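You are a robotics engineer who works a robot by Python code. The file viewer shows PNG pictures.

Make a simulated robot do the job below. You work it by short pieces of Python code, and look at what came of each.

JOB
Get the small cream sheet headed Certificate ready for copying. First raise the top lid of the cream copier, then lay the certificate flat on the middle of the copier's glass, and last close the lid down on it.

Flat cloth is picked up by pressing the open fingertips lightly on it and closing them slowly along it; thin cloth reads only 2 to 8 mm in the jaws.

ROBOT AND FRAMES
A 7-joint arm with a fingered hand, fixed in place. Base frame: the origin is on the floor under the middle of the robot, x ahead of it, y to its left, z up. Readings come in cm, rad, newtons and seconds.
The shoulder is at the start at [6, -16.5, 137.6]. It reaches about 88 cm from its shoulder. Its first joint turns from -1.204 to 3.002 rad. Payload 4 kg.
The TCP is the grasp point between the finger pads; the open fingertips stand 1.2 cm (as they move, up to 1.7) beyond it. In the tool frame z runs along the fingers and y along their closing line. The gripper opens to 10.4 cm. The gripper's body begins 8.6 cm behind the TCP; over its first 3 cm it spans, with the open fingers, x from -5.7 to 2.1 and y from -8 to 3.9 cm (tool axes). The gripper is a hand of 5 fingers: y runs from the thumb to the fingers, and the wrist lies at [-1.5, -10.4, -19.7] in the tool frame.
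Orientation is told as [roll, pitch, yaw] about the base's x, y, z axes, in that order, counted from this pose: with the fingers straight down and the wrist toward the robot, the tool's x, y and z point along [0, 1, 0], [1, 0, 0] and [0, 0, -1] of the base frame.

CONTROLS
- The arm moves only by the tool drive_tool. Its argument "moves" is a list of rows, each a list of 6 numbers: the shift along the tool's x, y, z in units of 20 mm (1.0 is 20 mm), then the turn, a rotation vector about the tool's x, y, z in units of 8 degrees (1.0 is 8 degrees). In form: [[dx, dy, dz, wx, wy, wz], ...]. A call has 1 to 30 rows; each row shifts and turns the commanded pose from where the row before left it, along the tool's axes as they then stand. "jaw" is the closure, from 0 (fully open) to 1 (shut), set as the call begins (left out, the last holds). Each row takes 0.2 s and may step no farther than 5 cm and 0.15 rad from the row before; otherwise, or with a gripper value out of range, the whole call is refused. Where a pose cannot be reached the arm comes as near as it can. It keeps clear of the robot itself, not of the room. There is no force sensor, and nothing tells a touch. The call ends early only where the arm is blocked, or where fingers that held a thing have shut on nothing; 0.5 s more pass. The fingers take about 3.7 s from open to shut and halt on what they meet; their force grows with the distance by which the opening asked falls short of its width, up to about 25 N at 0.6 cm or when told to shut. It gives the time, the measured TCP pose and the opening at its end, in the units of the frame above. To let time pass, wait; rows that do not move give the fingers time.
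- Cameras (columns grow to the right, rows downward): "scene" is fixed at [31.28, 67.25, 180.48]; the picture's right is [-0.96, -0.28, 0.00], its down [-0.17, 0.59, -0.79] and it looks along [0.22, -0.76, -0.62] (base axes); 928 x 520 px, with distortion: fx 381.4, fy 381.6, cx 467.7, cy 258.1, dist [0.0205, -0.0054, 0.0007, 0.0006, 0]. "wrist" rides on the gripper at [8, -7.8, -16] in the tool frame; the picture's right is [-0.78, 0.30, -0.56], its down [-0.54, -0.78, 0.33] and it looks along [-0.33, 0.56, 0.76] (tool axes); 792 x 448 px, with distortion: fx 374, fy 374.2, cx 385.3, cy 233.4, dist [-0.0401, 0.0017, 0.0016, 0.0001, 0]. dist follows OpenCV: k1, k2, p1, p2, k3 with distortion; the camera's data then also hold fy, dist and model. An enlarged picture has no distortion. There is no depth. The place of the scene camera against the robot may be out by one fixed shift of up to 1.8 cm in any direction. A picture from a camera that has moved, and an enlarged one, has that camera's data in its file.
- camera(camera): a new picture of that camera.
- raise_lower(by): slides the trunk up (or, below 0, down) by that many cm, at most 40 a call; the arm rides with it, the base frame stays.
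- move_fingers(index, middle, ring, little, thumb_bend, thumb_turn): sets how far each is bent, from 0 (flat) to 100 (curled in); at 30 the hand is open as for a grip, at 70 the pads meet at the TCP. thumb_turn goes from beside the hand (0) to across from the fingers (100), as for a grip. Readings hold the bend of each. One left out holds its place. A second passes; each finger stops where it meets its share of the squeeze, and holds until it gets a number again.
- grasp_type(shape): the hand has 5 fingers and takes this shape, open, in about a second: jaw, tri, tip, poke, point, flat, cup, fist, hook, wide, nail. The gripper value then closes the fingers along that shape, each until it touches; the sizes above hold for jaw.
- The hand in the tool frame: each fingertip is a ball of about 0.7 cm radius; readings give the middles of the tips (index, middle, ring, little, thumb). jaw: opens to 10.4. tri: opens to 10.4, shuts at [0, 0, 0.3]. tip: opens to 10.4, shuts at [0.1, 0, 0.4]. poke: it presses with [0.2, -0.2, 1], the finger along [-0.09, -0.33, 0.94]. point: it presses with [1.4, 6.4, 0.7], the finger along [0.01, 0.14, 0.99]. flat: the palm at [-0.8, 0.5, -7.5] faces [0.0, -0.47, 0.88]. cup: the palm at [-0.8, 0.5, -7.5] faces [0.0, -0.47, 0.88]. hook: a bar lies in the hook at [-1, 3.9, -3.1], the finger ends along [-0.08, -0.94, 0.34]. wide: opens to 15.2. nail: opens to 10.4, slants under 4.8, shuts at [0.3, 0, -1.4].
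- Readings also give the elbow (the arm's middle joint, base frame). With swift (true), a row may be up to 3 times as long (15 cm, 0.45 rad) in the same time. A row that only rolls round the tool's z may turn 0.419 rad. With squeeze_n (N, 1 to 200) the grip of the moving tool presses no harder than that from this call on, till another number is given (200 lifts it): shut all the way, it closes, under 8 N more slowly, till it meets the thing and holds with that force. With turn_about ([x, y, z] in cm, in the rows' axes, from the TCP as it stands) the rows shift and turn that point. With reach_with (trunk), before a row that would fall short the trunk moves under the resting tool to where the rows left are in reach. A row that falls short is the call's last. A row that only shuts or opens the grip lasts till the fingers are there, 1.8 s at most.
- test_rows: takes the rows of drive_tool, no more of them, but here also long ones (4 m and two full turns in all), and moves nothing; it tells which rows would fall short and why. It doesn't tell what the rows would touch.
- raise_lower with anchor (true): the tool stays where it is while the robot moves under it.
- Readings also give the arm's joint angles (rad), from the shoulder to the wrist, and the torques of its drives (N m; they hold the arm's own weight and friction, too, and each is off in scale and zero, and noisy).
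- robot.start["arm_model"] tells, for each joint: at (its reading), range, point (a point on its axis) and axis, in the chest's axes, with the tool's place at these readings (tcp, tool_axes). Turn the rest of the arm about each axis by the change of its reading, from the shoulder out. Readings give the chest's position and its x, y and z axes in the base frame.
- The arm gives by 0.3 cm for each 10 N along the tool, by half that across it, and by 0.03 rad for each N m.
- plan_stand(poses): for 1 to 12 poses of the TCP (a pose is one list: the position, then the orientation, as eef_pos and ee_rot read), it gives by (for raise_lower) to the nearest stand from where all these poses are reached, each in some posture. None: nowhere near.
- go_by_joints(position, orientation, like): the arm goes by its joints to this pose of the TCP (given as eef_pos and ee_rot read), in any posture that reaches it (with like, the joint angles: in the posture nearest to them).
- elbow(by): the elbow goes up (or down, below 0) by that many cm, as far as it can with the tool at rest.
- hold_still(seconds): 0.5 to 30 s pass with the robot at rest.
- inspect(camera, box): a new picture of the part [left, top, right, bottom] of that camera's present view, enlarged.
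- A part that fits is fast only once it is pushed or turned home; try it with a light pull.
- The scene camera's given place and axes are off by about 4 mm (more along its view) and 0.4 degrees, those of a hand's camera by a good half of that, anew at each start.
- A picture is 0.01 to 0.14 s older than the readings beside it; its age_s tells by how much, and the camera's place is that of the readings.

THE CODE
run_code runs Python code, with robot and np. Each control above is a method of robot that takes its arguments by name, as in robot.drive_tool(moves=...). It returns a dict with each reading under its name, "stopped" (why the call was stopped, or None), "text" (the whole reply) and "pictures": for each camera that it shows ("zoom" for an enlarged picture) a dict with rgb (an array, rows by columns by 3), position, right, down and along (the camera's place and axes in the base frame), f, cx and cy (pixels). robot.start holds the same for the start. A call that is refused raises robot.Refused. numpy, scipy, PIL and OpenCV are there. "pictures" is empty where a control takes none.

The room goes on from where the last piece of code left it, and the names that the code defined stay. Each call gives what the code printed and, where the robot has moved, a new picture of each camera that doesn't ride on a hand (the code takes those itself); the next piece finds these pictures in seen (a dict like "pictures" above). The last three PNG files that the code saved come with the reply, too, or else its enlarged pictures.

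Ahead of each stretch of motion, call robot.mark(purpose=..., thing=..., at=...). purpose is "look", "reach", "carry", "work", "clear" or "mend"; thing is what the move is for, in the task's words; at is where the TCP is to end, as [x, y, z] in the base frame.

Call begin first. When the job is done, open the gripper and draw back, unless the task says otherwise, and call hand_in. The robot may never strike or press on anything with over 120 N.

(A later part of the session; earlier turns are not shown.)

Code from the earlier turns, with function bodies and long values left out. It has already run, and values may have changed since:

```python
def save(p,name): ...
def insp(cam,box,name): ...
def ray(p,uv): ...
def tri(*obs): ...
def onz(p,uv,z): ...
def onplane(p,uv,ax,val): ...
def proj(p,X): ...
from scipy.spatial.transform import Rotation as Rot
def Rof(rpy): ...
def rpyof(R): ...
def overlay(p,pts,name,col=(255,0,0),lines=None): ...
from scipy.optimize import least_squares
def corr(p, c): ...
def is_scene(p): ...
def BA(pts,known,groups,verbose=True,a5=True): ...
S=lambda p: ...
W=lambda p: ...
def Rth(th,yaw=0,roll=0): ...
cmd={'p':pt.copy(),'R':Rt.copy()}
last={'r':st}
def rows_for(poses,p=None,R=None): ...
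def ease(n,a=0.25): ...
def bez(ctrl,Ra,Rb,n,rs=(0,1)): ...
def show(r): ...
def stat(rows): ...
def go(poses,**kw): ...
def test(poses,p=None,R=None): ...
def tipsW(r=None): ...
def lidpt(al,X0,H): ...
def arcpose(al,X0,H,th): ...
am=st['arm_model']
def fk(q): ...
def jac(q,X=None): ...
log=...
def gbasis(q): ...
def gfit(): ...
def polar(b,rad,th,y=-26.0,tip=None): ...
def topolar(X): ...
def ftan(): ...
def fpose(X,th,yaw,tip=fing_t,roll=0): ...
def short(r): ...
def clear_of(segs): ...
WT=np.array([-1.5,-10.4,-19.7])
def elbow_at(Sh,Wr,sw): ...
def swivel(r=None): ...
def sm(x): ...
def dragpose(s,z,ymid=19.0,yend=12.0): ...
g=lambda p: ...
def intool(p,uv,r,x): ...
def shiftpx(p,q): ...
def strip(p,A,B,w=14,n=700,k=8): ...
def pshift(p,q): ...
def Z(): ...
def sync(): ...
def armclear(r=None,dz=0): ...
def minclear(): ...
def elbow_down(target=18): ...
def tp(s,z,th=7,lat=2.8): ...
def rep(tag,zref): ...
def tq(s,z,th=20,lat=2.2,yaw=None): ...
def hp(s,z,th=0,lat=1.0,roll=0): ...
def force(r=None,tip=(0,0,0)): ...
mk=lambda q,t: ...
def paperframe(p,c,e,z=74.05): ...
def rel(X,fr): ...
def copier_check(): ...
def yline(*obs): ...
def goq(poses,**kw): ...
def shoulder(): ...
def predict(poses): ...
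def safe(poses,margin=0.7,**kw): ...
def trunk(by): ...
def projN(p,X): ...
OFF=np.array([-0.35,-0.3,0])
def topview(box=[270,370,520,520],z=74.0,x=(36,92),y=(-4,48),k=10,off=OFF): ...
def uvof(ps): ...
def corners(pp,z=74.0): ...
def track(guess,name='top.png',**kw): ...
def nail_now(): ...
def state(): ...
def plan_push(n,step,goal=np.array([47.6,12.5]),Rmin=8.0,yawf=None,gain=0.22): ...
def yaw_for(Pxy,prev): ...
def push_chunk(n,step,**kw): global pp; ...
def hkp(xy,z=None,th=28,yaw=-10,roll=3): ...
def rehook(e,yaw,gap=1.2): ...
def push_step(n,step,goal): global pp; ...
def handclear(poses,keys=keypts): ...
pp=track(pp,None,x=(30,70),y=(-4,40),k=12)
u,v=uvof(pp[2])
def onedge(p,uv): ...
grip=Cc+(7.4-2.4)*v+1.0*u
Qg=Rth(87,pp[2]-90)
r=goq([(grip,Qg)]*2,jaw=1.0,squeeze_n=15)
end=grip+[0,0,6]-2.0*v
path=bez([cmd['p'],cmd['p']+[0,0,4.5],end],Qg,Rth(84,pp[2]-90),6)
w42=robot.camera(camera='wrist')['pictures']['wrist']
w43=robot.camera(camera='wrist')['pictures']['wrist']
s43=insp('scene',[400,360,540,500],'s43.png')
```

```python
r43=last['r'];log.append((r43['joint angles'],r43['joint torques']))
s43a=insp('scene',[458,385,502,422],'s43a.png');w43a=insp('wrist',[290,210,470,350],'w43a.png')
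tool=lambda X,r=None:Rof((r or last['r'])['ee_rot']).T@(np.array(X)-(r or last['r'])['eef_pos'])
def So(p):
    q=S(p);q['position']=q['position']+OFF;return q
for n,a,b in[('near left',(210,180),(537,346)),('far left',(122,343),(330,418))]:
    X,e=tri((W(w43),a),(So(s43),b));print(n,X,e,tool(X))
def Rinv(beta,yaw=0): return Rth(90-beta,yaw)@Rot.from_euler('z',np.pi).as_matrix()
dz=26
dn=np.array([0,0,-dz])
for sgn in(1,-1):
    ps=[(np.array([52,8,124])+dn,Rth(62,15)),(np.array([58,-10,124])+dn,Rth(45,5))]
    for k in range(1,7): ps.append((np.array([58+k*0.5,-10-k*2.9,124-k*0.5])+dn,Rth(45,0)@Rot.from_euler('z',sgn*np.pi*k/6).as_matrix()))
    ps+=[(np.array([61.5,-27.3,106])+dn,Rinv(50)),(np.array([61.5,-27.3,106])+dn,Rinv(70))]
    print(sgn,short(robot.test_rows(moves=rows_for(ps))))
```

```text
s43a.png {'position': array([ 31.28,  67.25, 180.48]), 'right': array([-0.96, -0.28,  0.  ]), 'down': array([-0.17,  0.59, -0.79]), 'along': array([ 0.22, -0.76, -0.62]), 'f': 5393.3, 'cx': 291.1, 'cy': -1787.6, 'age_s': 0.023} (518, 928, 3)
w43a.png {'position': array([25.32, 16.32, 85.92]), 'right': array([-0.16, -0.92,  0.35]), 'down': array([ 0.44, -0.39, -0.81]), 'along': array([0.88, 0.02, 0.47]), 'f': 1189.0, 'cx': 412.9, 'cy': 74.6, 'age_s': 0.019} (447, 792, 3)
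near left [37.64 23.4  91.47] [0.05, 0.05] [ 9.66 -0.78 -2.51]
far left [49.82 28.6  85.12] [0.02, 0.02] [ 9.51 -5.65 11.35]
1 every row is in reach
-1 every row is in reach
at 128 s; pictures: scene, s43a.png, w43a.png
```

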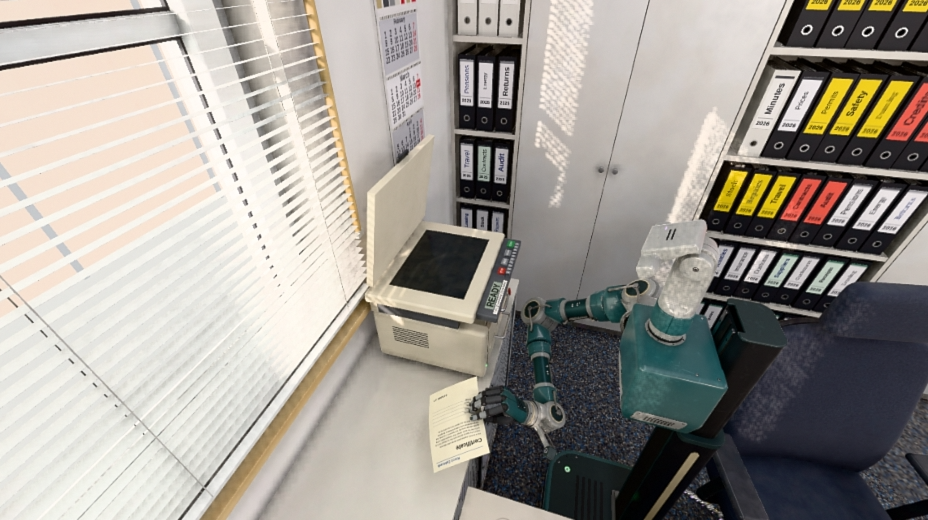

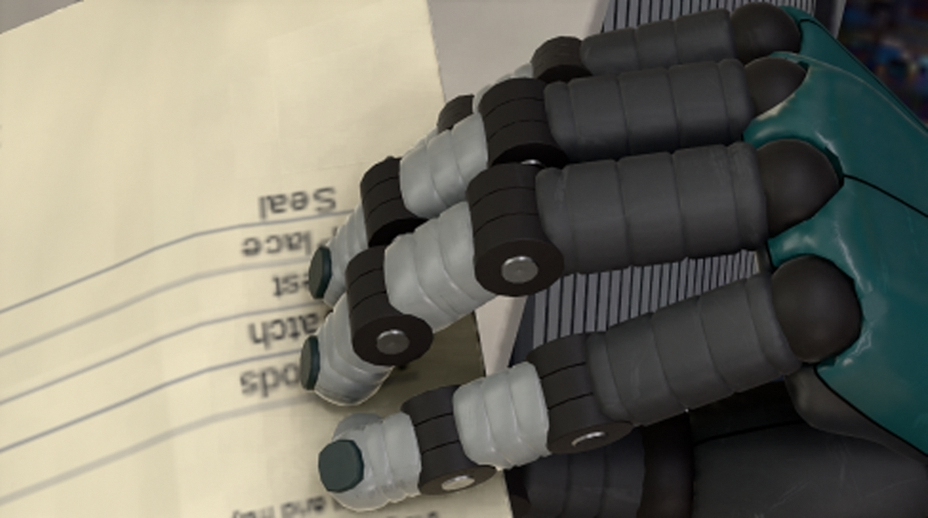

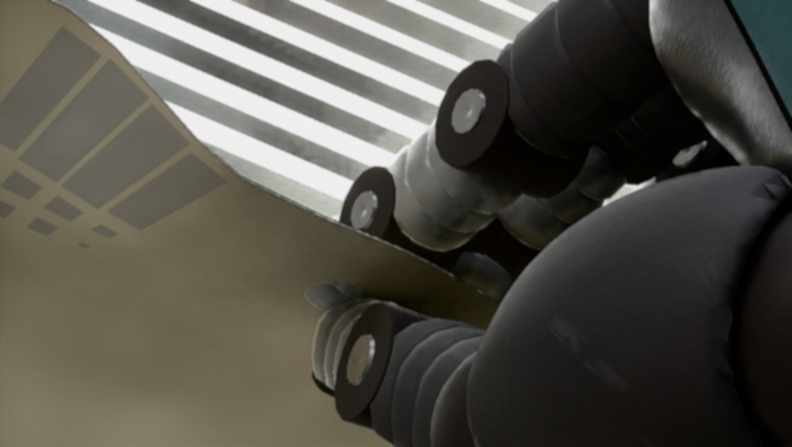

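```python
rng_=np.array(am['range'])
def ik(p,Q,q0,chest,sw=68):
    Sh=chest+[5.86,-16.04,0];E=elbow_at(Sh,p+Q@WT,sw)
    def f(q):
        P_,a,t,R=fk(q);return np.r_[t+chest-p,20*Rot.from_matrix(R@Q.T).as_rotvec(),0.05*(P_[3]+chest-E),0.02*(q-q0)]
    s=least_squares(f,np.clip(q0,rng_[:,0]+1e-3,rng_[:,1]-1e-3),bounds=(rng_[:,0],rng_[:,1]));return s.x,np.linalg.norm(s.fun[:6])
dz=26;chest=np.array(last['r']['chest position'])+[0,0,dz];pS=cmd['p']+[0,0,dz]
def carry_path(sgn,n=34):
    base=bez([pS,pS+[10,0,6],[56,-5,126],[57,-24,125],[60,-28.3,120]],np.eye(3),np.eye(3),n);out=[]
    for (p,_),s in zip(base,ease(n,0.15)):
        th=84+(48-84)*sm(s/0.55);yaw=23.8*(1-sm(s));ro=np.interp(s,[0,0.1,0.25,1],[0,0.03,0.16,1])
        out.append((p,Rth(th,yaw)@Rot.from_euler('z',sgn*np.pi*ro).as_matrix()))
    return out
sheet_t=np.array([[9.6,0,-2.5],[-11.4,0,-2.5],[9.6,0,12.3],[-11.4,0,12.3],[9.6,-5.6,11.3],[-11.4,-5.6,11.3],[9.6,5,11.3],[-11.4,5,11.3]])
def lid_clear(X): return ((np.array([80.7,0,106.2])-X)@np.array([np.sin(np.radians(80)),0,np.cos(np.radians(80))]))
for sgn in(1,-1):
    ps=carry_path(sgn);q=np.array(last['r']['joint angles']);Qs=[q]
    for p,Q in ps: q,e=ik(p,Q,q,chest);Qs.append(q)
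    Qs=np.array(Qs);print(sgn,stat(rows_for(ps,pS,cmd['R'])),'travel',np.abs(np.diff(Qs,axis=0)).sum(0),'max step',np.abs(np.diff(Qs,axis=0)).max());print(Qs[::4])
    Xs_=np.array([p+sheet_t@Q.T for p,Q in ps]);print('sheet min z',Xs_[...,2].min(),'lid',lid_clear(Xs_).min(),'cam z',min((p+Q@[8,-7.8,-16])[2] for p,Q in ps),'cam lid',min(lid_clear(p+Q@[8,-7.8,-16]) for p,Q in ps))
    sh_=[(p-[0,0,dz],Q) for p,Q in ps]
    print(short(robot.test_rows(moves=rows_for(sh_[1::2]+[(np.array([61.5,-28.3,106-dz]),Rinv(50)),(np.array([61.5,-28.3,106-dz]),Rinv(70))]))))
```

```text
1 (34, np.float64(1.91), np.float64(0.14)) travel [1.35 0.87 2.74 0.77 1.82 0.67 1.33] max step 0.24597719110331395
[[ 0.93  0.29 -1.9   1.95 -1.33 -1.54  1.81]
 [ 0.87  0.32 -1.76  1.96 -1.31 -1.44  1.82]
 [ 0.94  0.34 -1.65  2.06 -0.98 -1.58  1.9 ]
 [ 1.04  0.37 -1.47  2.18 -0.5  -1.87  2.05]
 [ 0.71  0.17 -0.86  2.16 -0.53 -2.01  1.81]
 [ 0.58 -0.17 -0.38  2.07 -0.82 -2.01  1.69]
 [ 0.7  -0.37  0.04  1.96 -0.96 -2.01  1.79]
 [ 0.91 -0.4   0.45  1.82 -0.96 -2.01  2.  ]
 [ 1.11 -0.4   0.79  1.68 -0.98 -2.01  2.19]]
sheet min z 107.07022101510374 lid 4.222286630815877 cam z 112.05806603377759 cam lid 20.4921571992322
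would fall short: row 12, 13, 14, 15, 16, 17, 18, 19 (row 12: the arm would meet the robot's body; short by 1.4 cm and 0.105 rad; another posture of the arm reaches the last pose; with reach_with the robot looks for a place from which the rows are in reach)
-1 (34, np.float64(1.91), np.float64(0.126)) travel [0.49 0.77 1.11 0.88 3.4  2.12 4.36] max step 0.3385981677640103
[[ 0.93  0.29 -1.9   1.95 -1.33 -1.54  1.81]
 [ 0.86  0.36 -1.74  1.98 -1.34 -1.34  1.74]
 [ 0.86  0.56 -1.49  2.14 -1.01 -0.95  1.37]
 [ 0.87  0.78 -1.13  2.24 -0.04 -0.6   0.46]
 [ 0.97  0.91 -0.91  2.14  1.09 -0.73 -0.65]
 [ 1.08  0.97 -0.86  1.99  1.53 -1.03 -1.29]
 [ 1.17  1.   -0.88  1.84  1.61 -1.34 -1.75]
 [ 1.22  0.99 -0.91  1.71  1.5  -1.6  -2.17]
 [ 1.2   0.95 -0.93  1.67  1.3  -1.74 -2.5 ]]
sheet min z 108.25996246410672 lid 3.485273373997876 cam z 111.9638264746477 cam lid 21.69327536262717
every row is in reach
at 128 s; pictures: scene
```

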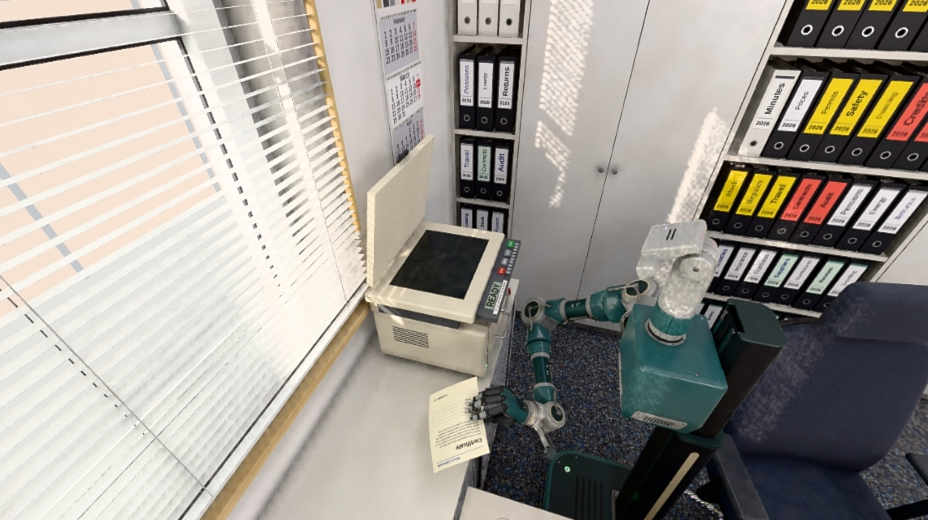

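```python
robot.mark(purpose='carry',thing='certificate',at=[61.5,-28.3,106.0])
trunk(26);pS=cmd['p'].copy()
ps=carry_path(-1,30);print(stat(rows_for(ps)),min(predict(ps)))
t=test(ps)
if 'every row' in t['text'] and stat(rows_for(ps))[2]<0.15:
    safe(ps)
show(last['r']);print(swivel(),armclear())
w44=robot.camera(camera='wrist')['pictures']['wrist'];save(w44,'w44.png');s44=insp('scene',[370,150,540,320],'s44.png')
```

```text
trunk clear [{'upper': ('panel', 6.1), 'fore': ('panel', 6.4)}, {'upper': ('panel', 12.2), 'fore': ('panel', 12.3)}]
trunk None [0.15, -0.03, 137.11] [ 0.04 -0.06 -0.23]
(30, np.float64(2.16), np.float64(0.143)) 12.2
every row is in reach
fingertips at the last pose, as now bent (base frame): [[60.3, -28.9, 119.6], [60.2, -27.2, 119.7], [59.9, -25.6, 119.9], [59.1, -24.1, 120.7], [60.9, -28.3, 120.4]]
 chunk 30 109 31.5
{'stopped': None, 'clock': 138.4, 'eef_pos': [60.09, -28.33, 119.92], 'ee_rot': [0.001, 0.836, -3.141], 'finger_gap': 0.01, 'bend': [70.0, 71.0, 72.0, 72.0, 68.0, 100.0], 'fingertips': [[0.44, 0.21, 0.3], [-1.1, 0.28, 0.25], [-2.71, 0.05, -0.08], [-4.19, 0.02, -1.21], [-0.03, -0.79, 0.22]], 'joint angles': [2.07, 0.941, -2.152, 1.667, -1.419, 1.232, 0.646], 'joint torques': [14.18, -4.28, 7.56, -3.13, -0.02, -0.08, -0.13], 'elbow': [25.16, -42.91, 146.62], 'chest position': [0.3, -0.59, 137.19]}
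cmd [ 60.  -28.3 120. ] [0.0, 0.838, 3.142] err [ 0.09 -0.03 -0.08]
(109, np.float64(0.33)) {'upper': ('panel', 41.3), 'fore': ('scan', 31.5)}
s44.png {'position': array([ 31.28,  67.25, 180.48]), 'right': array([-0.96, -0.28,  0.  ]), 'down': array([-0.17,  0.59, -0.79]), 'along': array([ 0.22, -0.76, -0.62]), 'f': 1164.5, 'cx': 502.7, 'cy': 329.5, 'age_s': 0.022} (518, 928, 3)
at 138 s; pictures: scene, w44.png, s44.png
```

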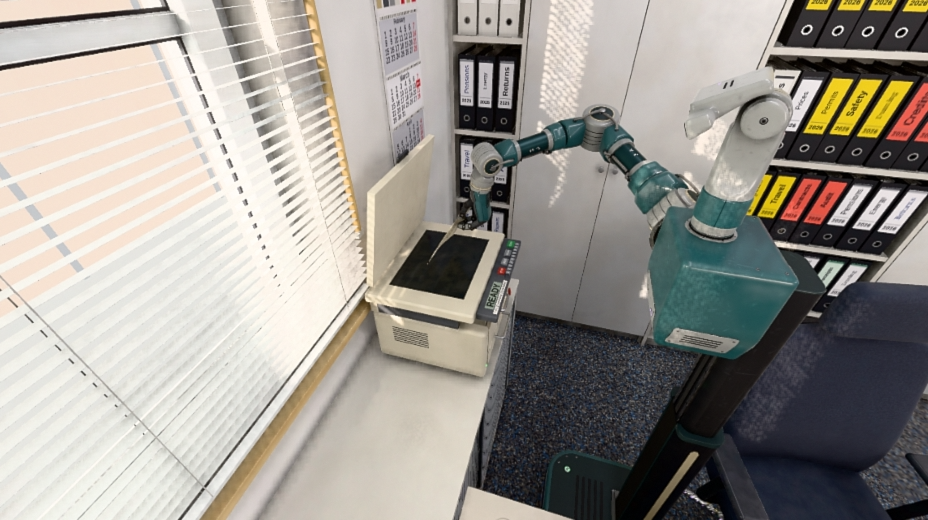

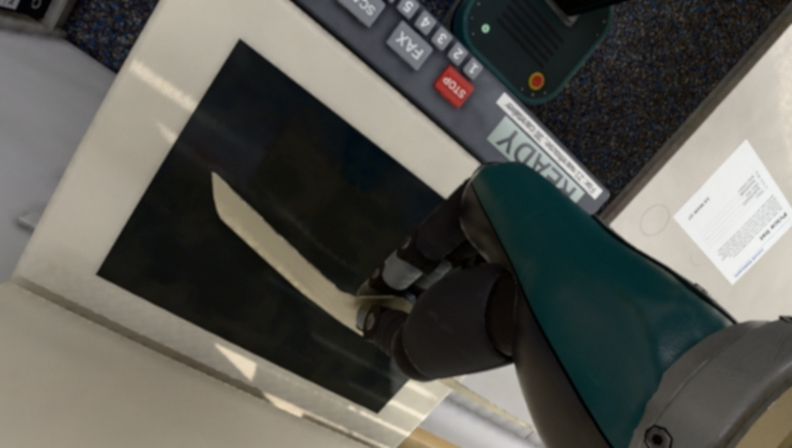

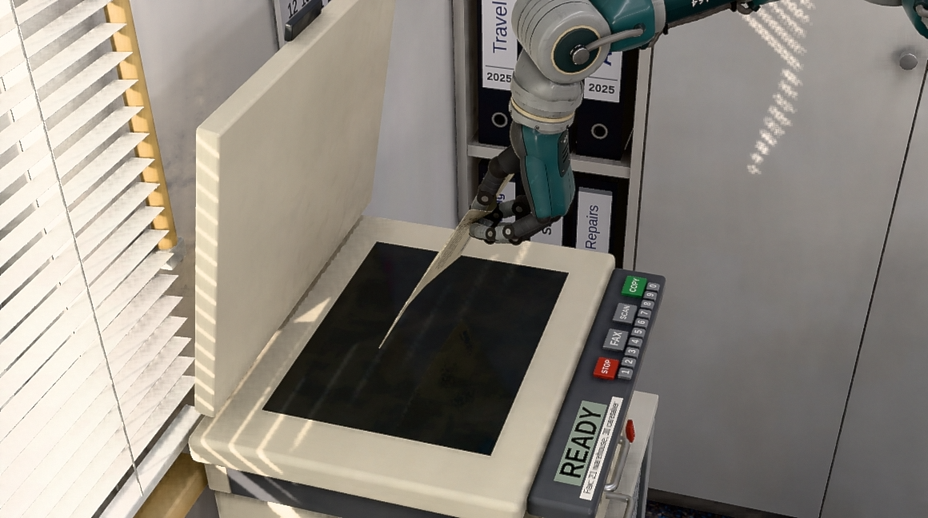

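```python
r44=last['r'];log.append((r44['joint angles'],r44['joint torques']))
for z in(103.8,104,104.2,104.4):
    g3=np.array([onz(W(w44),uv,z) for uv in[(240,39),(97,274),(377,412)]]);print(z,g3.ravel(),np.linalg.norm(g3[0]-g3[1]),np.linalg.norm(g3[2]-g3[1]),(g3[0]+g3[2])/2)
def atdist(p,uv,c,L):
    o,d=ray(p,uv);b=(c-o)@d;disc=L*L-(np.linalg.norm(c-o)**2-b*b);return [o+d*(b+s*np.sqrt(max(0,disc))) for s in(-1,1)]
pc_=np.array(r44['eef_pos'])
for n,p,uv,L in[('a',W(w44),(212,172),15.3),('b',W(w44),(219,217),15.3),('a near',W(w44),(212,172),9.9),('b near',W(w44),(219,217),9.9),('far left',S(s44),(379,350),16.4)]:
    print(n,[(X,tool(X)) for X in atdist(p,uv,pc_,L)])
w44a=insp('wrist',[190,150,480,440],'w44a.png');s44a=insp('scene',[415,200,495,275],'s44a.png')
```

```text
103.8 [ 54.62 -43.55 103.8   78.62 -43.51 103.8   78.56 -11.58 103.8 ] 24.004163380729054 31.937368244076104 [ 66.59 -27.56 103.8 ]
104 [ 54.61 -43.51 104.    78.47 -43.47 104.    78.4  -11.73 104.  ] 23.85663045148408 31.741076733528953 [ 66.51 -27.62 104.  ]
104.2 [ 54.61 -43.46 104.2   78.31 -43.43 104.2   78.25 -11.88 104.2 ] 23.709097522239116 31.544785222981805 [ 66.43 -27.67 104.2 ]
104.4 [ 54.6  -43.42 104.4   78.16 -43.38 104.4   78.09 -12.03 104.4 ] 23.561564592994127 31.348493712434653 [ 66.35 -27.73 104.4 ]
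a [(array([ 55.19, -36.83, 131.66]), array([  8.5 ,  -5.43, -11.5 ])), (array([ 62.72, -39.36, 109.65]), array([11.03,  5.86,  8.84]))]
b [(array([ 55.48, -36.46, 132.03]), array([  8.14,  -5.89, -11.54])), (array([ 65.62, -37.38, 108.89]), array([ 9.05,  4.48, 11.5 ]))]
a near [(array([ 58.66, -38.  , 121.51]), array([ 9.67, -0.22, -2.12])), (array([ 59.25, -38.19, 119.8 ]), array([ 9.86,  0.66, -0.54]))]
b near [(array([ 58.6 , -36.74, 124.92]), array([ 8.42, -2.7 , -4.46])), (array([ 62.5 , -37.1 , 116.01]), array([8.77, 1.29, 4.41]))]
far left [(array([ 67.56, -16.47, 110.05]), array([-11.87,   2.31,  12.15])), (array([ 67.56, -16.47, 110.05]), array([-11.87,   2.31,  12.15]))]
w44a.png {'position': array([ 53.51, -36.35, 136.39]), 'right': array([-0.61,  0.78,  0.15]), 'down': array([0.77, 0.54, 0.35]), 'along': array([ 0.19,  0.33, -0.92]), 'f': 566.1, 'cx': 474.4, 'cy': 128.0, 'age_s': 0.051} (447, 792, 3)
s44a.png {'position': array([ 31.28,  67.25, 180.48]), 'right': array([-0.96, -0.28,  0.  ]), 'down': array([-0.17,  0.59, -0.79]), 'along': array([ 0.22, -0.76, -0.62]), 'f': 2638.4, 'cx': 551.8, 'cy': 401.3, 'age_s': 0.022} (518, 928, 3)
at 138 s; pictures: w44a.png, s44a.png
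```

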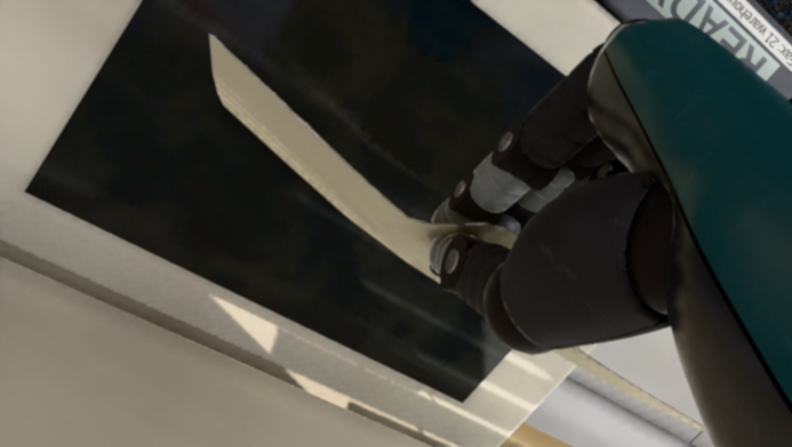

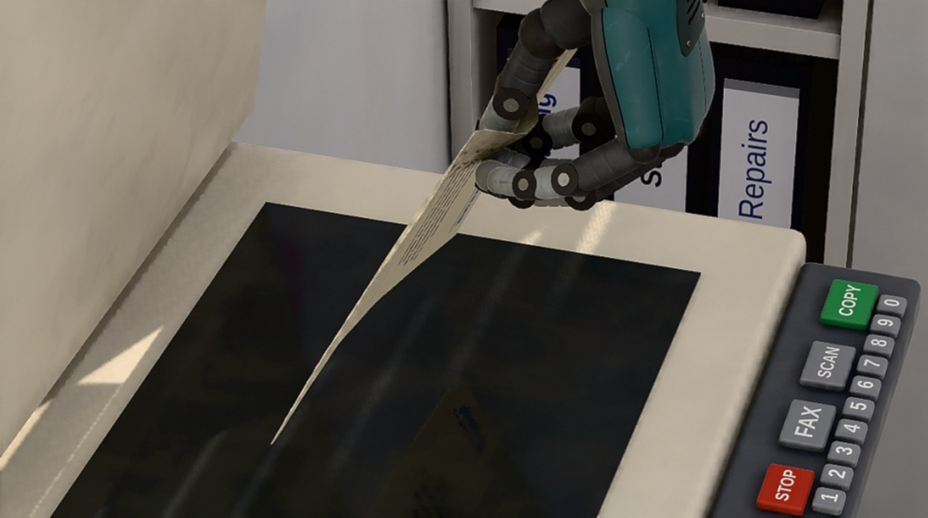

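```python
for n,a,b in[('far right',(219,99),(458,232)),('far right alt',(210,33),(458,232)),('near right',(210,33),(575,50))]:
    X,e=tri((W(w44a),a),(S(s44a),b));print(n,X,e,tool(X),np.linalg.norm(tool(X)))
for n,uv,L in[('478,130',(478,130),11.6),('355,310',(355,310),11.6),('272,445',(272,445),16.5)]:
    print(n,[(X,tool(X),proj(W(w44a),X)) for X in atdist(S(s44a),uv,pc_,L)])
Qn=Rof(r44['ee_rot'])
for t_ in([-11.4,0,-2.5],[-11.4,-2.5,-2.5],[9.6,0,-2.5]):print(t_,proj(S(s44a),pc_+Qn@t_),proj(W(w44a),pc_+Qn@t_))
s44b=insp('scene',[445,200,487,242],'s44b.png');w44b=insp('wrist',[400,340,560,448],'w44b.png')
```

```text
far right [ 65.83 -37.58 108.02] [0.03, 0.03] [ 9.24  4.98 12.24] 16.126132619456648
far right alt [ 65.22 -39.68 106.2 ] [1.32, 1.32] [11.34  6.74 13.01] 18.528765281840045
near right [ 59.76 -38.28 118.91] [0.23, 0.23] [9.95 0.97 0.44] 10.011184444021879
478,130 [(array([ 58.57, -18.83, 126.4 ]), array([-9.5 , -3.79, -5.48]), array([794.47, 470.56])), (array([ 64.59, -37.42, 114.29]), array([9.08, 1.17, 7.12]), array([196.71, 125.76]))]
355,310 [(array([ 63.75, -17.61, 117.41]), array([-10.72,  -0.59,   4.39]), array([594.64, 371.66])), (array([ 67.05, -26.06, 110.92]), array([-2.28,  2.01, 11.19]), array([396.34, 256.58]))]
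272,445 [(array([ 67.56, -16.56, 110.13]), array([-11.78,   2.25,  12.1 ]), array([522.72, 329.69])), (array([ 67.56, -16.56, 110.13]), array([-11.78,   2.25,  12.1 ]), array([522.72, 329.69]))]
[-11.4, 0, -2.5] [473.92 256.95] [744.31 363.21]
[-11.4, -2.5, -2.5] [433.04 212.12] [741.37 435.99]
[9.6, 0, -2.5] [609.69   9.22] [219.85  22.49]
s44b.png {'position': array([ 31.28,  67.25, 180.48]), 'right': array([-0.96, -0.28,  0.  ]), 'down': array([-0.17,  0.59, -0.79]), 'along': array([ 0.22, -0.76, -0.62]), 'f': 4716.6, 'cx': 485.4, 'cy': 717.4, 'age_s': 0.022} (518, 928, 3)
w44b.png {'position': array([ 53.51, -36.35, 136.39]), 'right': array([-0.61,  0.78,  0.15]), 'down': array([0.77, 0.54, 0.35]), 'along': array([ 0.19,  0.33, -0.92]), 'f': 1495.6, 'cx': 9.9, 'cy': -427.0, 'age_s': 0.051} (447, 792, 3)
at 138 s; pictures: s44b.png, w44b.png
```

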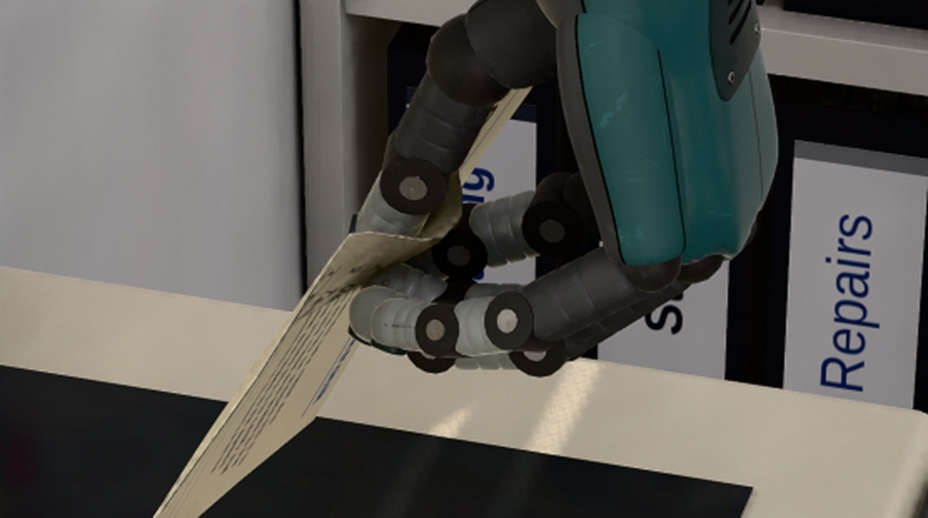

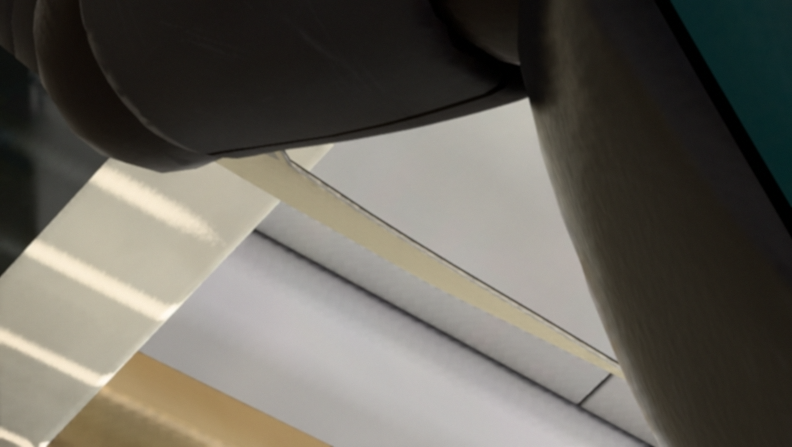

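```python
yl=-28.55;xf=73.95;zg=103.9
def lay(gam,beta,L=12.6): return (np.array([xf-L*np.cos(np.radians(gam)),yl,zg+L*np.sin(np.radians(gam))]),Rinv(beta))
e0=lay(45,22)
path=bez([cmd['p'],cmd['p']+[3,0,-1],e0[0]+[1,0,2.5],e0[0]],cmd['R'],e0[1],6,rs=(0,0.8))[:-1]+[lay(45+(12-45)*s,22+(42-22)*s*s) for s in(0,0.17,0.36,0.55,0.72,0.87,0.96,1)]
print(stat(rows_for(path)));t=test(path);assert 'every row' in t['text']
robot.mark(purpose='carry',thing='certificate',at=[float(a) for a in path[-1][0]])
safe(path);show(last['r']);print(tipsW(),force()[0])
tgt=corners([66.55,-27.45,90],103.95)
w45=robot.camera(camera='wrist')['pictures']['wrist'];overlay(W(w45),list(tgt),'w45.png');s45=insp('scene',[370,215,520,315],'s45.png');overlay(S(s45),list(tgt),'s45.png')
```

```text
(13, np.float64(2.02), np.float64(0.092))
every row is in reach
fingertips at the last pose, as now bent (base frame): [[61.8, -29.0, 106.0], [61.8, -27.5, 106.1], [61.7, -25.9, 106.5], [60.7, -24.4, 107.2], [62.4, -28.6, 106.9]]
 chunk 13 114 18.0
{'stopped': None, 'clock': 141.5, 'eef_pos': [61.68, -28.63, 106.37], 'ee_rot': [-0.003, 0.839, 3.142], 'finger_gap': 0.01, 'bend': [70.0, 71.0, 71.0, 72.0, 68.0, 100.0], 'fingertips': [[0.57, 0.24, 0.37], [-1.17, 0.26, 0.39], [-2.66, 0.06, 0.15], [-4.19, 0.02, -1.21], [-0.03, -0.79, 0.22]], 'joint angles': [1.77, 0.888, -2.159, 1.566, -1.566, 0.984, 0.674], 'joint torques': [15.05, -2.21, 7.4, -2.07, -0.14, -0.08, -0.06], 'elbow': [28.69, -41.78, 140.55], 'chest position': [0.33, -0.59, 137.16]}
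cmd [ 61.63 -28.55 106.52] [0.0, 0.838, 3.142] err [ 0.05 -0.08 -0.15]
[[ 61.8  -29.2  105.94]
 [ 61.79 -27.46 105.92]
 [ 61.74 -25.97 106.23]
 [ 60.76 -24.44 107.17]
 [ 62.37 -28.6  106.81]] [-0.09  0.08  0.32]
s45.png {'position': array([ 31.28,  67.25, 180.48]), 'right': array([-0.96, -0.28,  0.  ]), 'down': array([-0.17,  0.59, -0.79]), 'along': array([ 0.22, -0.76, -0.62]), 'f': 1979.8, 'cx': 581.5, 'cy': 223.4, 'age_s': 0.031} (518, 928, 3)
at 142 s; pictures: scene, w45.png, s45.png
```

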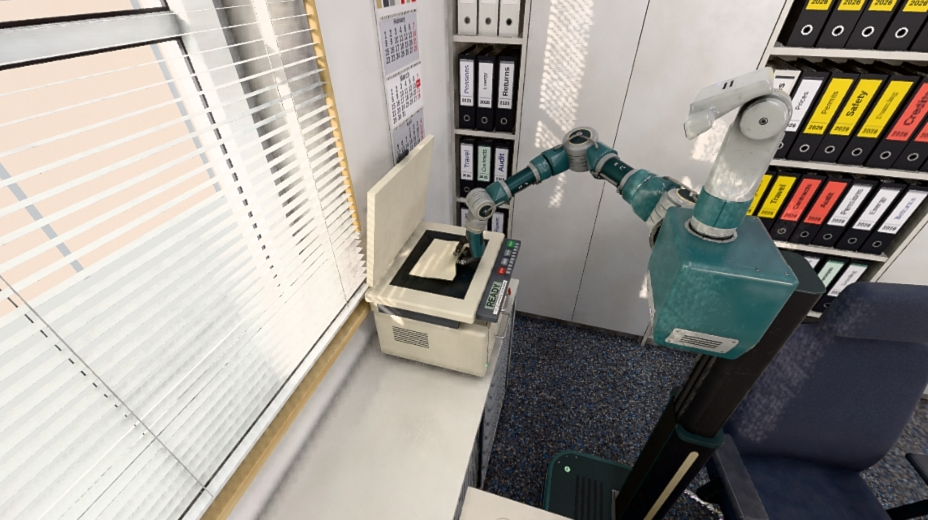

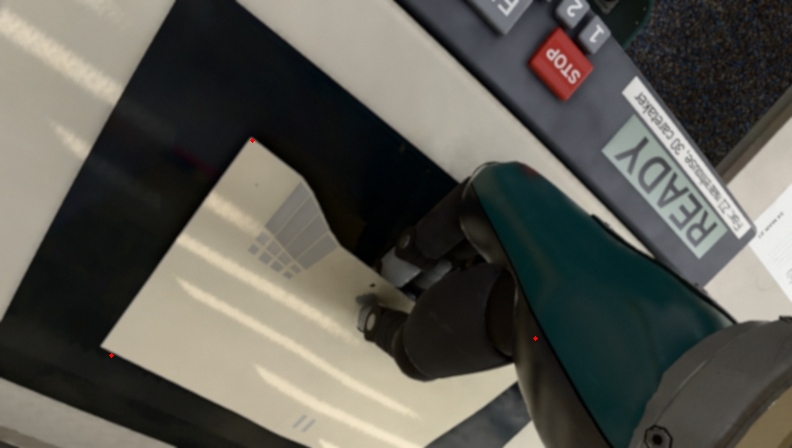

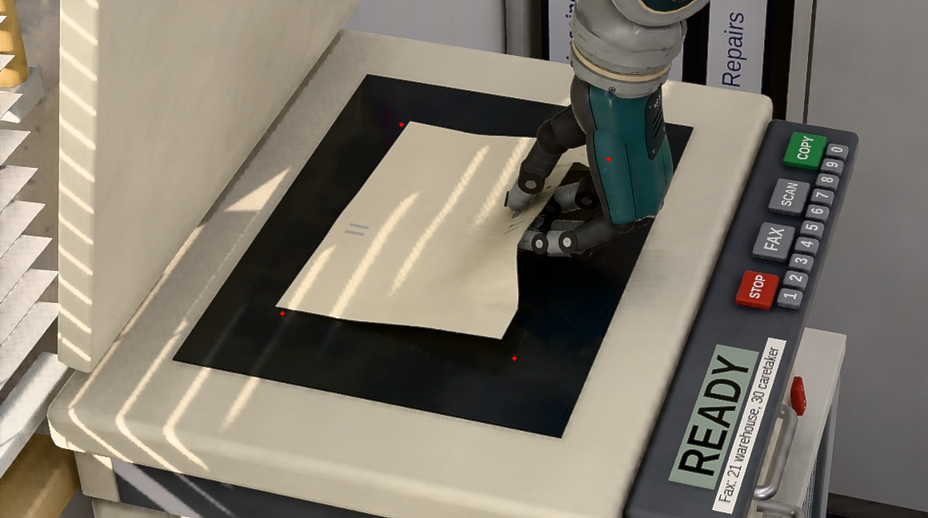

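```python
p0=cmd['p'].copy()
r=goq([(p0+[0.2,0.05,0],Rinv(45,3))])
robot.mark(purpose='clear',thing='certificate',at=[54.5,-28.8,108.0])
r=goq([(p0+[0.2,0.05,0.1],Rinv(50,3)),(p0+[0.2,0.05,0.25],Rinv(55,3)),(p0+[0.2,0.05,0.3],Rinv(58,3))],jaw=0.72);show(r);print(tipsW())
w46=robot.camera(camera='wrist')['pictures']['wrist'];overlay(W(w46),list(tgt),'w46.png');s46=insp('scene',[400,220,500,295],'s46.png');overlay(S(s46),list(tgt),'s46.png')
```

```text
{'stopped': None, 'clock': 143.4, 'eef_pos': [61.93, -28.53, 106.82], 'ee_rot': [-0.001, 0.559, -3.088], 'finger_gap': 1.79, 'bend': [61.0, 65.0, 63.0, 64.0, 59.0, 100.0], 'fingertips': [[0.68, 1.78, 0.47], [-1.11, 1.51, 0.29], [-2.69, 1.6, -0.02], [-4.33, 1.73, -1.24], [0.05, -2.26, 0.31]], 'joint angles': [1.73, 0.745, -2.103, 1.281, -1.29, 1.283, 0.394], 'joint torques': [17.22, -0.25, 6.25, -2.5, -0.02, 0.08, 0.01], 'elbow': [31.97, -38.19, 140.2], 'chest position': [0.43, -0.35, 137.3]}
cmd [ 61.83 -28.5  106.82] [0.0, 0.559, -3.089] err [ 0.1  -0.03  0.  ]
[[ 60.71 -29.28 105.48]
 [ 60.75 -27.48 105.77]
 [ 60.42 -25.92 105.99]
 [ 59.57 -24.32 106.96]
 [ 64.01 -28.47 107.76]]
s46.png {'position': array([ 31.28,  67.25, 180.48]), 'right': array([-0.96, -0.28,  0.  ]), 'down': array([-0.17,  0.59, -0.79]), 'along': array([ 0.22, -0.76, -0.62]), 'f': 2635.5, 'cx': 586.1, 'cy': 263.3, 'age_s': 0.016} (518, 928, 3)
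at 143 s; pictures: scene, w46.png, s46.png
```

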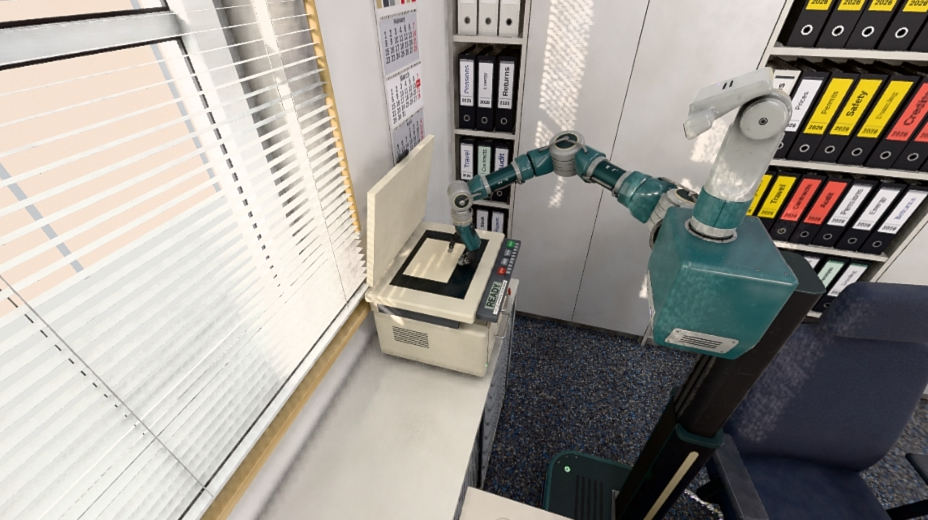

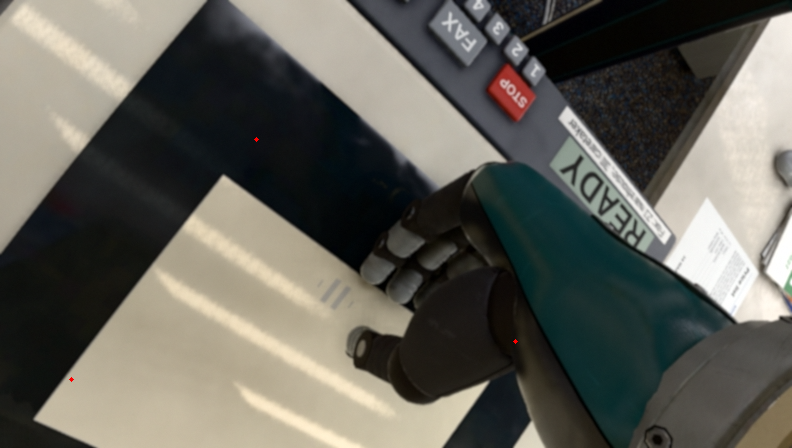

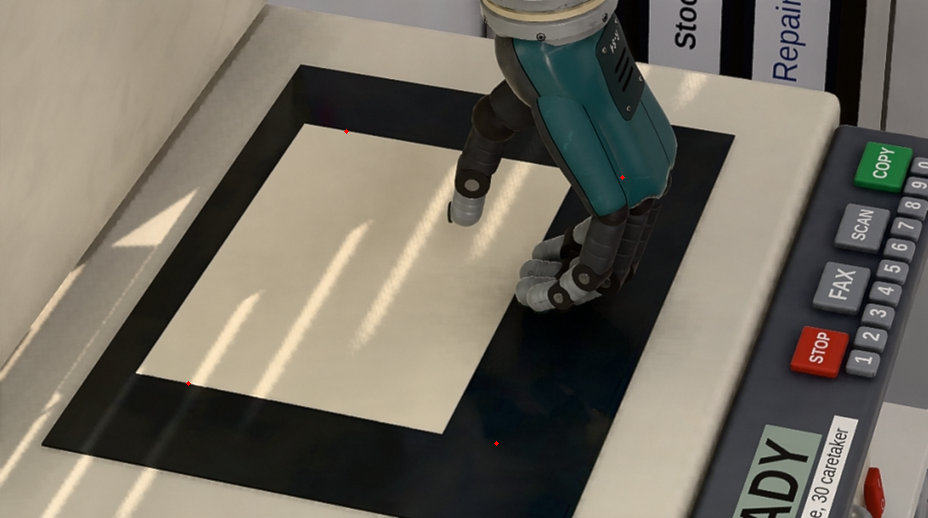

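```python
sc3=np.array([onz(S(s46),uv,103.95) for uv in[(304,123),(135,373),(443,434)]]);gc3=np.array([onz(S(s46),uv,103.9) for uv in[(301,64),(41,445),(736,135)]])
print(sc3,(sc3[0]+sc3[2])/2,'glass',(gc3[1]+gc3[2])/2);print([onz(W(w46),uv,103.9) for uv in[(223,175),(33,417)]])
xe_=76.4;mt=np.array([-1.08,5.88,0.38])
def mp(x,z,y=-27.5): return fpose([x,y,z],-6,0,tip=mt,roll=3)
end=mp(xe_+0.8,105.7)
n=27;base=bez([cmd['p'],cmd['p']+[-1,0,8],[64,-27,116],end[0]+[-1,0,5],end[0]],np.eye(3),np.eye(3),n);path=[]
for (p,_),s in zip(base,ease(n,0.12)):
    path.append((p,Rth(32+(-6-32)*sm((s-0.15)/0.85),3*(1-s),3*s)@Rot.from_euler('z',-np.pi*(1-s)).as_matrix()))
print(stat(rows_for(path)),np.degrees(Rot.from_matrix(path[-1][1]@end[1].T).magnitude()))
kp={'flange':([-1.5,-5.9,-13.8],4.2),'wrist':([-1.5,-10.4,-19.7],7),'cam':([8,-7.8,-17],3),'mcp':([-1,3.2,-8.1],1.5),'mcpL':([-4.5,2.5,-8.5],1.5),'pip':([-1.1,6.4,-4.1],1),'dip':([-1.1,6.65,-1.3],0.85),'lit':([-4.3,5.7,-1.9],1.2),'mid':(mt,0.85),'th':([0,-6,0.2],0.9)}
print({k:(round(min(lid_clear(p+Q@np.array(t_)) for p,Q in path)-rd,1),round(min((p+Q@np.array(t_))[2] for p,Q in path[5:])-rd-103.9,1)) for k,(t_,rd) in kp.items()})
print('finger z while opening',[round(float((p+Q@np.array([-1,min(5.9,2.15+0.3*(i+1)),0.5]))[2]-0.85-103.9),1) for i,(p,Q) in enumerate(path)])
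t=test(path+[mp(xe_+0.8,104.4),mp(xe_-2.2,104.4)])
```

```text
[[ 76.33 -38.04 103.95]
 [ 76.56 -16.97 103.95]
 [ 61.61 -16.87 103.95]] [ 68.97 -27.45 103.95] glass [ 66.54 -27.26 103.9 ]
[array([ 61.6, -38.1, 103.9]), array([ 76.49, -38.29, 103.9 ])]
(27, np.float64(0.88), np.float64(0.142)) 0.0
{'flange': (np.float64(6.5), np.float64(12.9)), 'wrist': (np.float64(6.4), np.float64(16.4)), 'cam': (np.float64(8.8), np.float64(18.0)), 'mcp': (np.float64(2.2), np.float64(9.0)), 'mcpL': (np.float64(1.8), np.float64(9.3)), 'pip': (np.float64(0.7), np.float64(5.2)), 'dip': (np.float64(1.4), np.float64(2.5)), 'lit': (np.float64(0.9), np.float64(2.7)), 'mid': (np.float64(2.6), np.float64(1.0)), 'th': (np.float64(11.9), np.float64(2.4))}
finger z while opening [0.5, 0.7, 1.0, 1.5, 2.2, 3.0, 4.1, 5.1, 6.2, 7.2, 8.0, 8.4, 8.6, 8.6, 8.3, 7.9, 7.3, 6.6, 5.8, 5.0, 4.0, 3.1, 2.4, 1.7, 1.3, 1.0, 0.8]
every row is in reach
fingertips at the last pose, as now bent (base frame): [[70.5, -25.8, 104.8], [70.3, -27.5, 104.7], [70.4, -29.3, 105.0], [70.7, -30.8, 106.1], [66.1, -26.4, 105.3]]
at 143 s; pictures: scene
```

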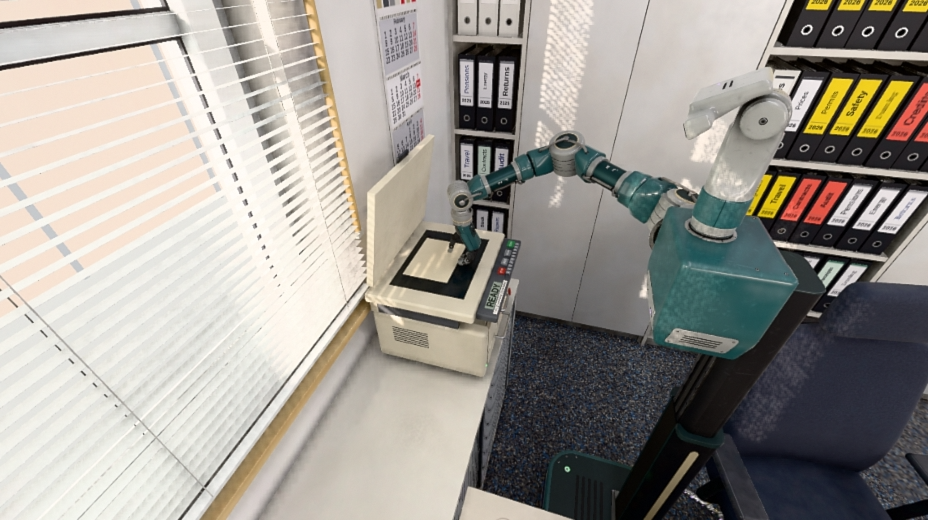

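```python
def mp(x,z,y=-27.55): return fpose([x,y,z],-5,0,tip=mt,roll=3)
end=mp(xe_+0.55,105.6)
n=27;base=bez([cmd['p'],cmd['p']+[-1,0,6],[64,-27,113],end[0]+[-1.5,0,4],end[0]],np.eye(3),np.eye(3),n);path=[]
for i,((p,_),s) in enumerate(zip(base,ease(n,0.12))):
    path.append((p+[0,0,2.0*(1-np.exp(-(i+1)/2.5))*(1-s)**2],Rth(32+(-5-32)*sm((s-0.15)/0.85),3*(1-s),3*s)@Rot.from_euler('z',-np.pi*(1-s)).as_matrix()))
t=test(path);assert 'every row' in t['text'] and stat(rows_for(path))[2]<0.15
robot.mark(purpose='mend',thing='certificate',at=[float(a) for a in end[0]])
safe(path,jaw=0.0,squeeze_n=200);show(last['r']);print(tipsW(),force()[0]);log.append((last['r']['joint angles'],last['r']['joint torques']))
w47=robot.camera(camera='wrist')['pictures']['wrist'];save(w47,'w47.png');s47=insp('scene',[385,205,500,300],'s47.png')
```

```text
every row is in reach
fingertips at the last pose, as now bent (base frame): [[73.3, -25.9, 105.9], [73.1, -27.6, 105.9], [73.1, -29.3, 106.2], [73.4, -30.9, 107.3], [68.8, -26.5, 106.4]]
 chunk 27 8 11.3
{'stopped': None, 'clock': 150.9, 'eef_pos': [71.21, -26.87, 106.52], 'ee_rot': [0.062, 0.088, 0.019], 'finger_gap': 9.94, 'bend': [31.0, 30.0, 30.0, 30.0, 32.0, 97.0], 'fingertips': [[0.55, 5.85, 0.31], [-1.03, 5.94, 0.35], [-2.85, 5.95, 0.12], [-4.3, 5.74, -1.93], [0.01, -5.95, 0.22]], 'joint angles': [0.85, 0.248, 0.014, 1.093, -2.847, 1.405, 3.023], 'joint torques': [18.54, 3.18, 1.03, 6.67, 0.09, -0.73, -0.08], 'elbow': [32.0, -24.76, 117.12], 'chest position': [0.44, -0.3, 137.35]}
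cmd [ 71.13 -26.49 106.55] [0.052, 0.087, 0.0] err [ 0.08 -0.38 -0.03]
[[ 77.   -26.19 105.73]
 [ 77.11 -27.76 105.59]
 [ 77.16 -29.59 105.7 ]
 [ 77.16 -31.17 107.67]
 [ 65.26 -26.96 106.82]] [ 0.86 -0.16  0.09]
s47.png {'position': array([ 31.28,  67.25, 180.48]), 'right': array([-0.96, -0.28,  0.  ]), 'down': array([-0.17,  0.59, -0.79]), 'along': array([ 0.22, -0.76, -0.62]), 'f': 2082.8, 'cx': 601.3, 'cy': 289.8, 'age_s': 0.038} (518, 928, 3)
at 151 s; pictures: scene, w47.png, s47.png
```

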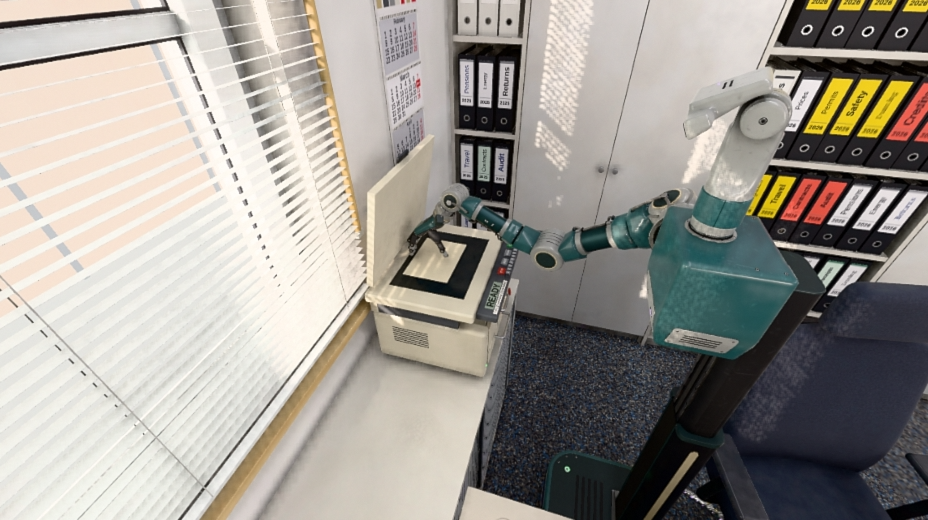

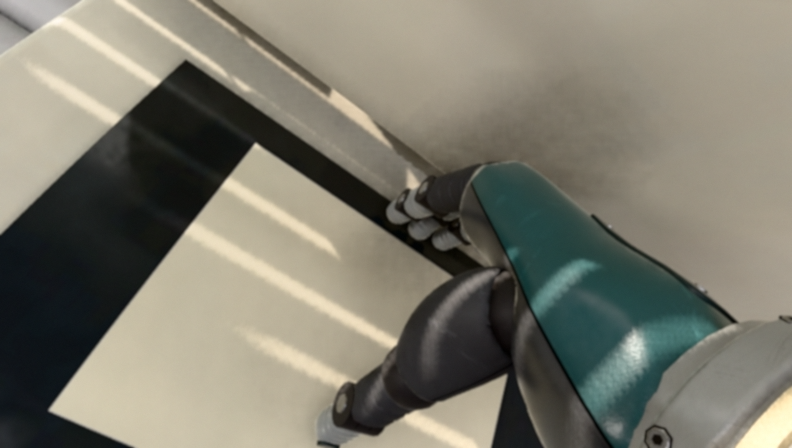

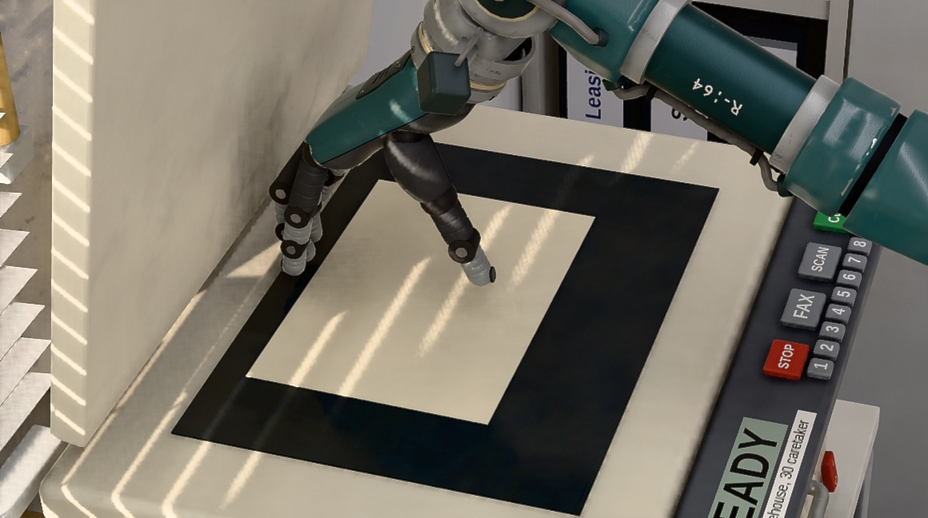

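```python
print([onz(W(w47),uv,103.9) for uv in[(256,143),(48,410),(450,275),(187,59)]])
def mp(x,z,y=-27.3): return fpose([x,y,z],-5,1.5,tip=mt,roll=3)
path=[mp(76.95,104.9),mp(76.85,104.42)]+[mp(x,104.42) for x in(76.3,75.7,75.1,74.5,74.05)]
t=test(path);assert 'every row' in t['text']
robot.mark(purpose='mend',thing='certificate',at=[float(a) for a in path[-1][0]])
safe(path);show(last['r']);print(tipsW(),force(tip=mt)[0])
w48=robot.camera(camera='wrist')['pictures']['wrist'];overlay(W(w48),list(tgt),'w48.png');s48=insp('scene',[385,205,500,300],'s48.png');overlay(S(s48),list(tgt),'s48.png')
```

```text
[array([ 76.31, -17.1 , 103.9 ]), array([ 61.36, -16.95, 103.9 ]), array([ 76.17, -31.69, 103.9 ]), array([ 78.36, -11.48, 103.9 ])]
every row is in reach
fingertips at the last pose, as now bent (base frame): [[74.0, -25.7, 104.5], [74.2, -27.3, 104.4], [74.3, -29.1, 104.6], [74.2, -30.7, 106.5], [62.3, -26.6, 105.6]]
 chunk 7 9 9.5
{'stopped': None, 'clock': 152.5, 'eef_pos': [68.31, -26.32, 105.49], 'ee_rot': [0.051, 0.072, 0.027], 'finger_gap': 9.68, 'bend': [31.0, 29.0, 30.0, 30.0, 33.0, 97.0], 'fingertips': [[0.55, 5.85, 0.31], [-1.0, 6.05, 0.26], [-2.85, 5.95, 0.12], [-4.3, 5.74, -1.93], [0.0, -5.94, 0.19]], 'joint angles': [0.737, 0.241, 0.045, 1.262, -2.855, 1.447, 3.025], 'joint torques': [13.32, 4.05, 1.04, 3.37, 0.01, 0.35, -0.07], 'elbow': [29.87, -25.0, 113.79], 'chest position': [0.45, -0.22, 137.39]}
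cmd [ 68.2  -26.39 105.37] [0.052, 0.087, 0.026] err [0.11 0.07 0.12]
[[ 74.11 -25.6  104.79]
 [ 74.35 -27.14 104.74]
 [ 74.3  -29.   104.8 ]
 [ 74.27 -30.55 106.78]
 [ 62.37 -26.47 105.73]] [-0.69  0.04 -5.51]
s48.png {'position': array([ 31.28,  67.25, 180.48]), 'right': array([-0.96, -0.28,  0.  ]), 'down': array([-0.17,  0.59, -0.79]), 'along': array([ 0.22, -0.76, -0.62]), 'f': 2082.8, 'cx': 601.3, 'cy': 289.8, 'age_s': 0.02} (518, 928, 3)
at 153 s; pictures: scene, w48.png, s48.png
```

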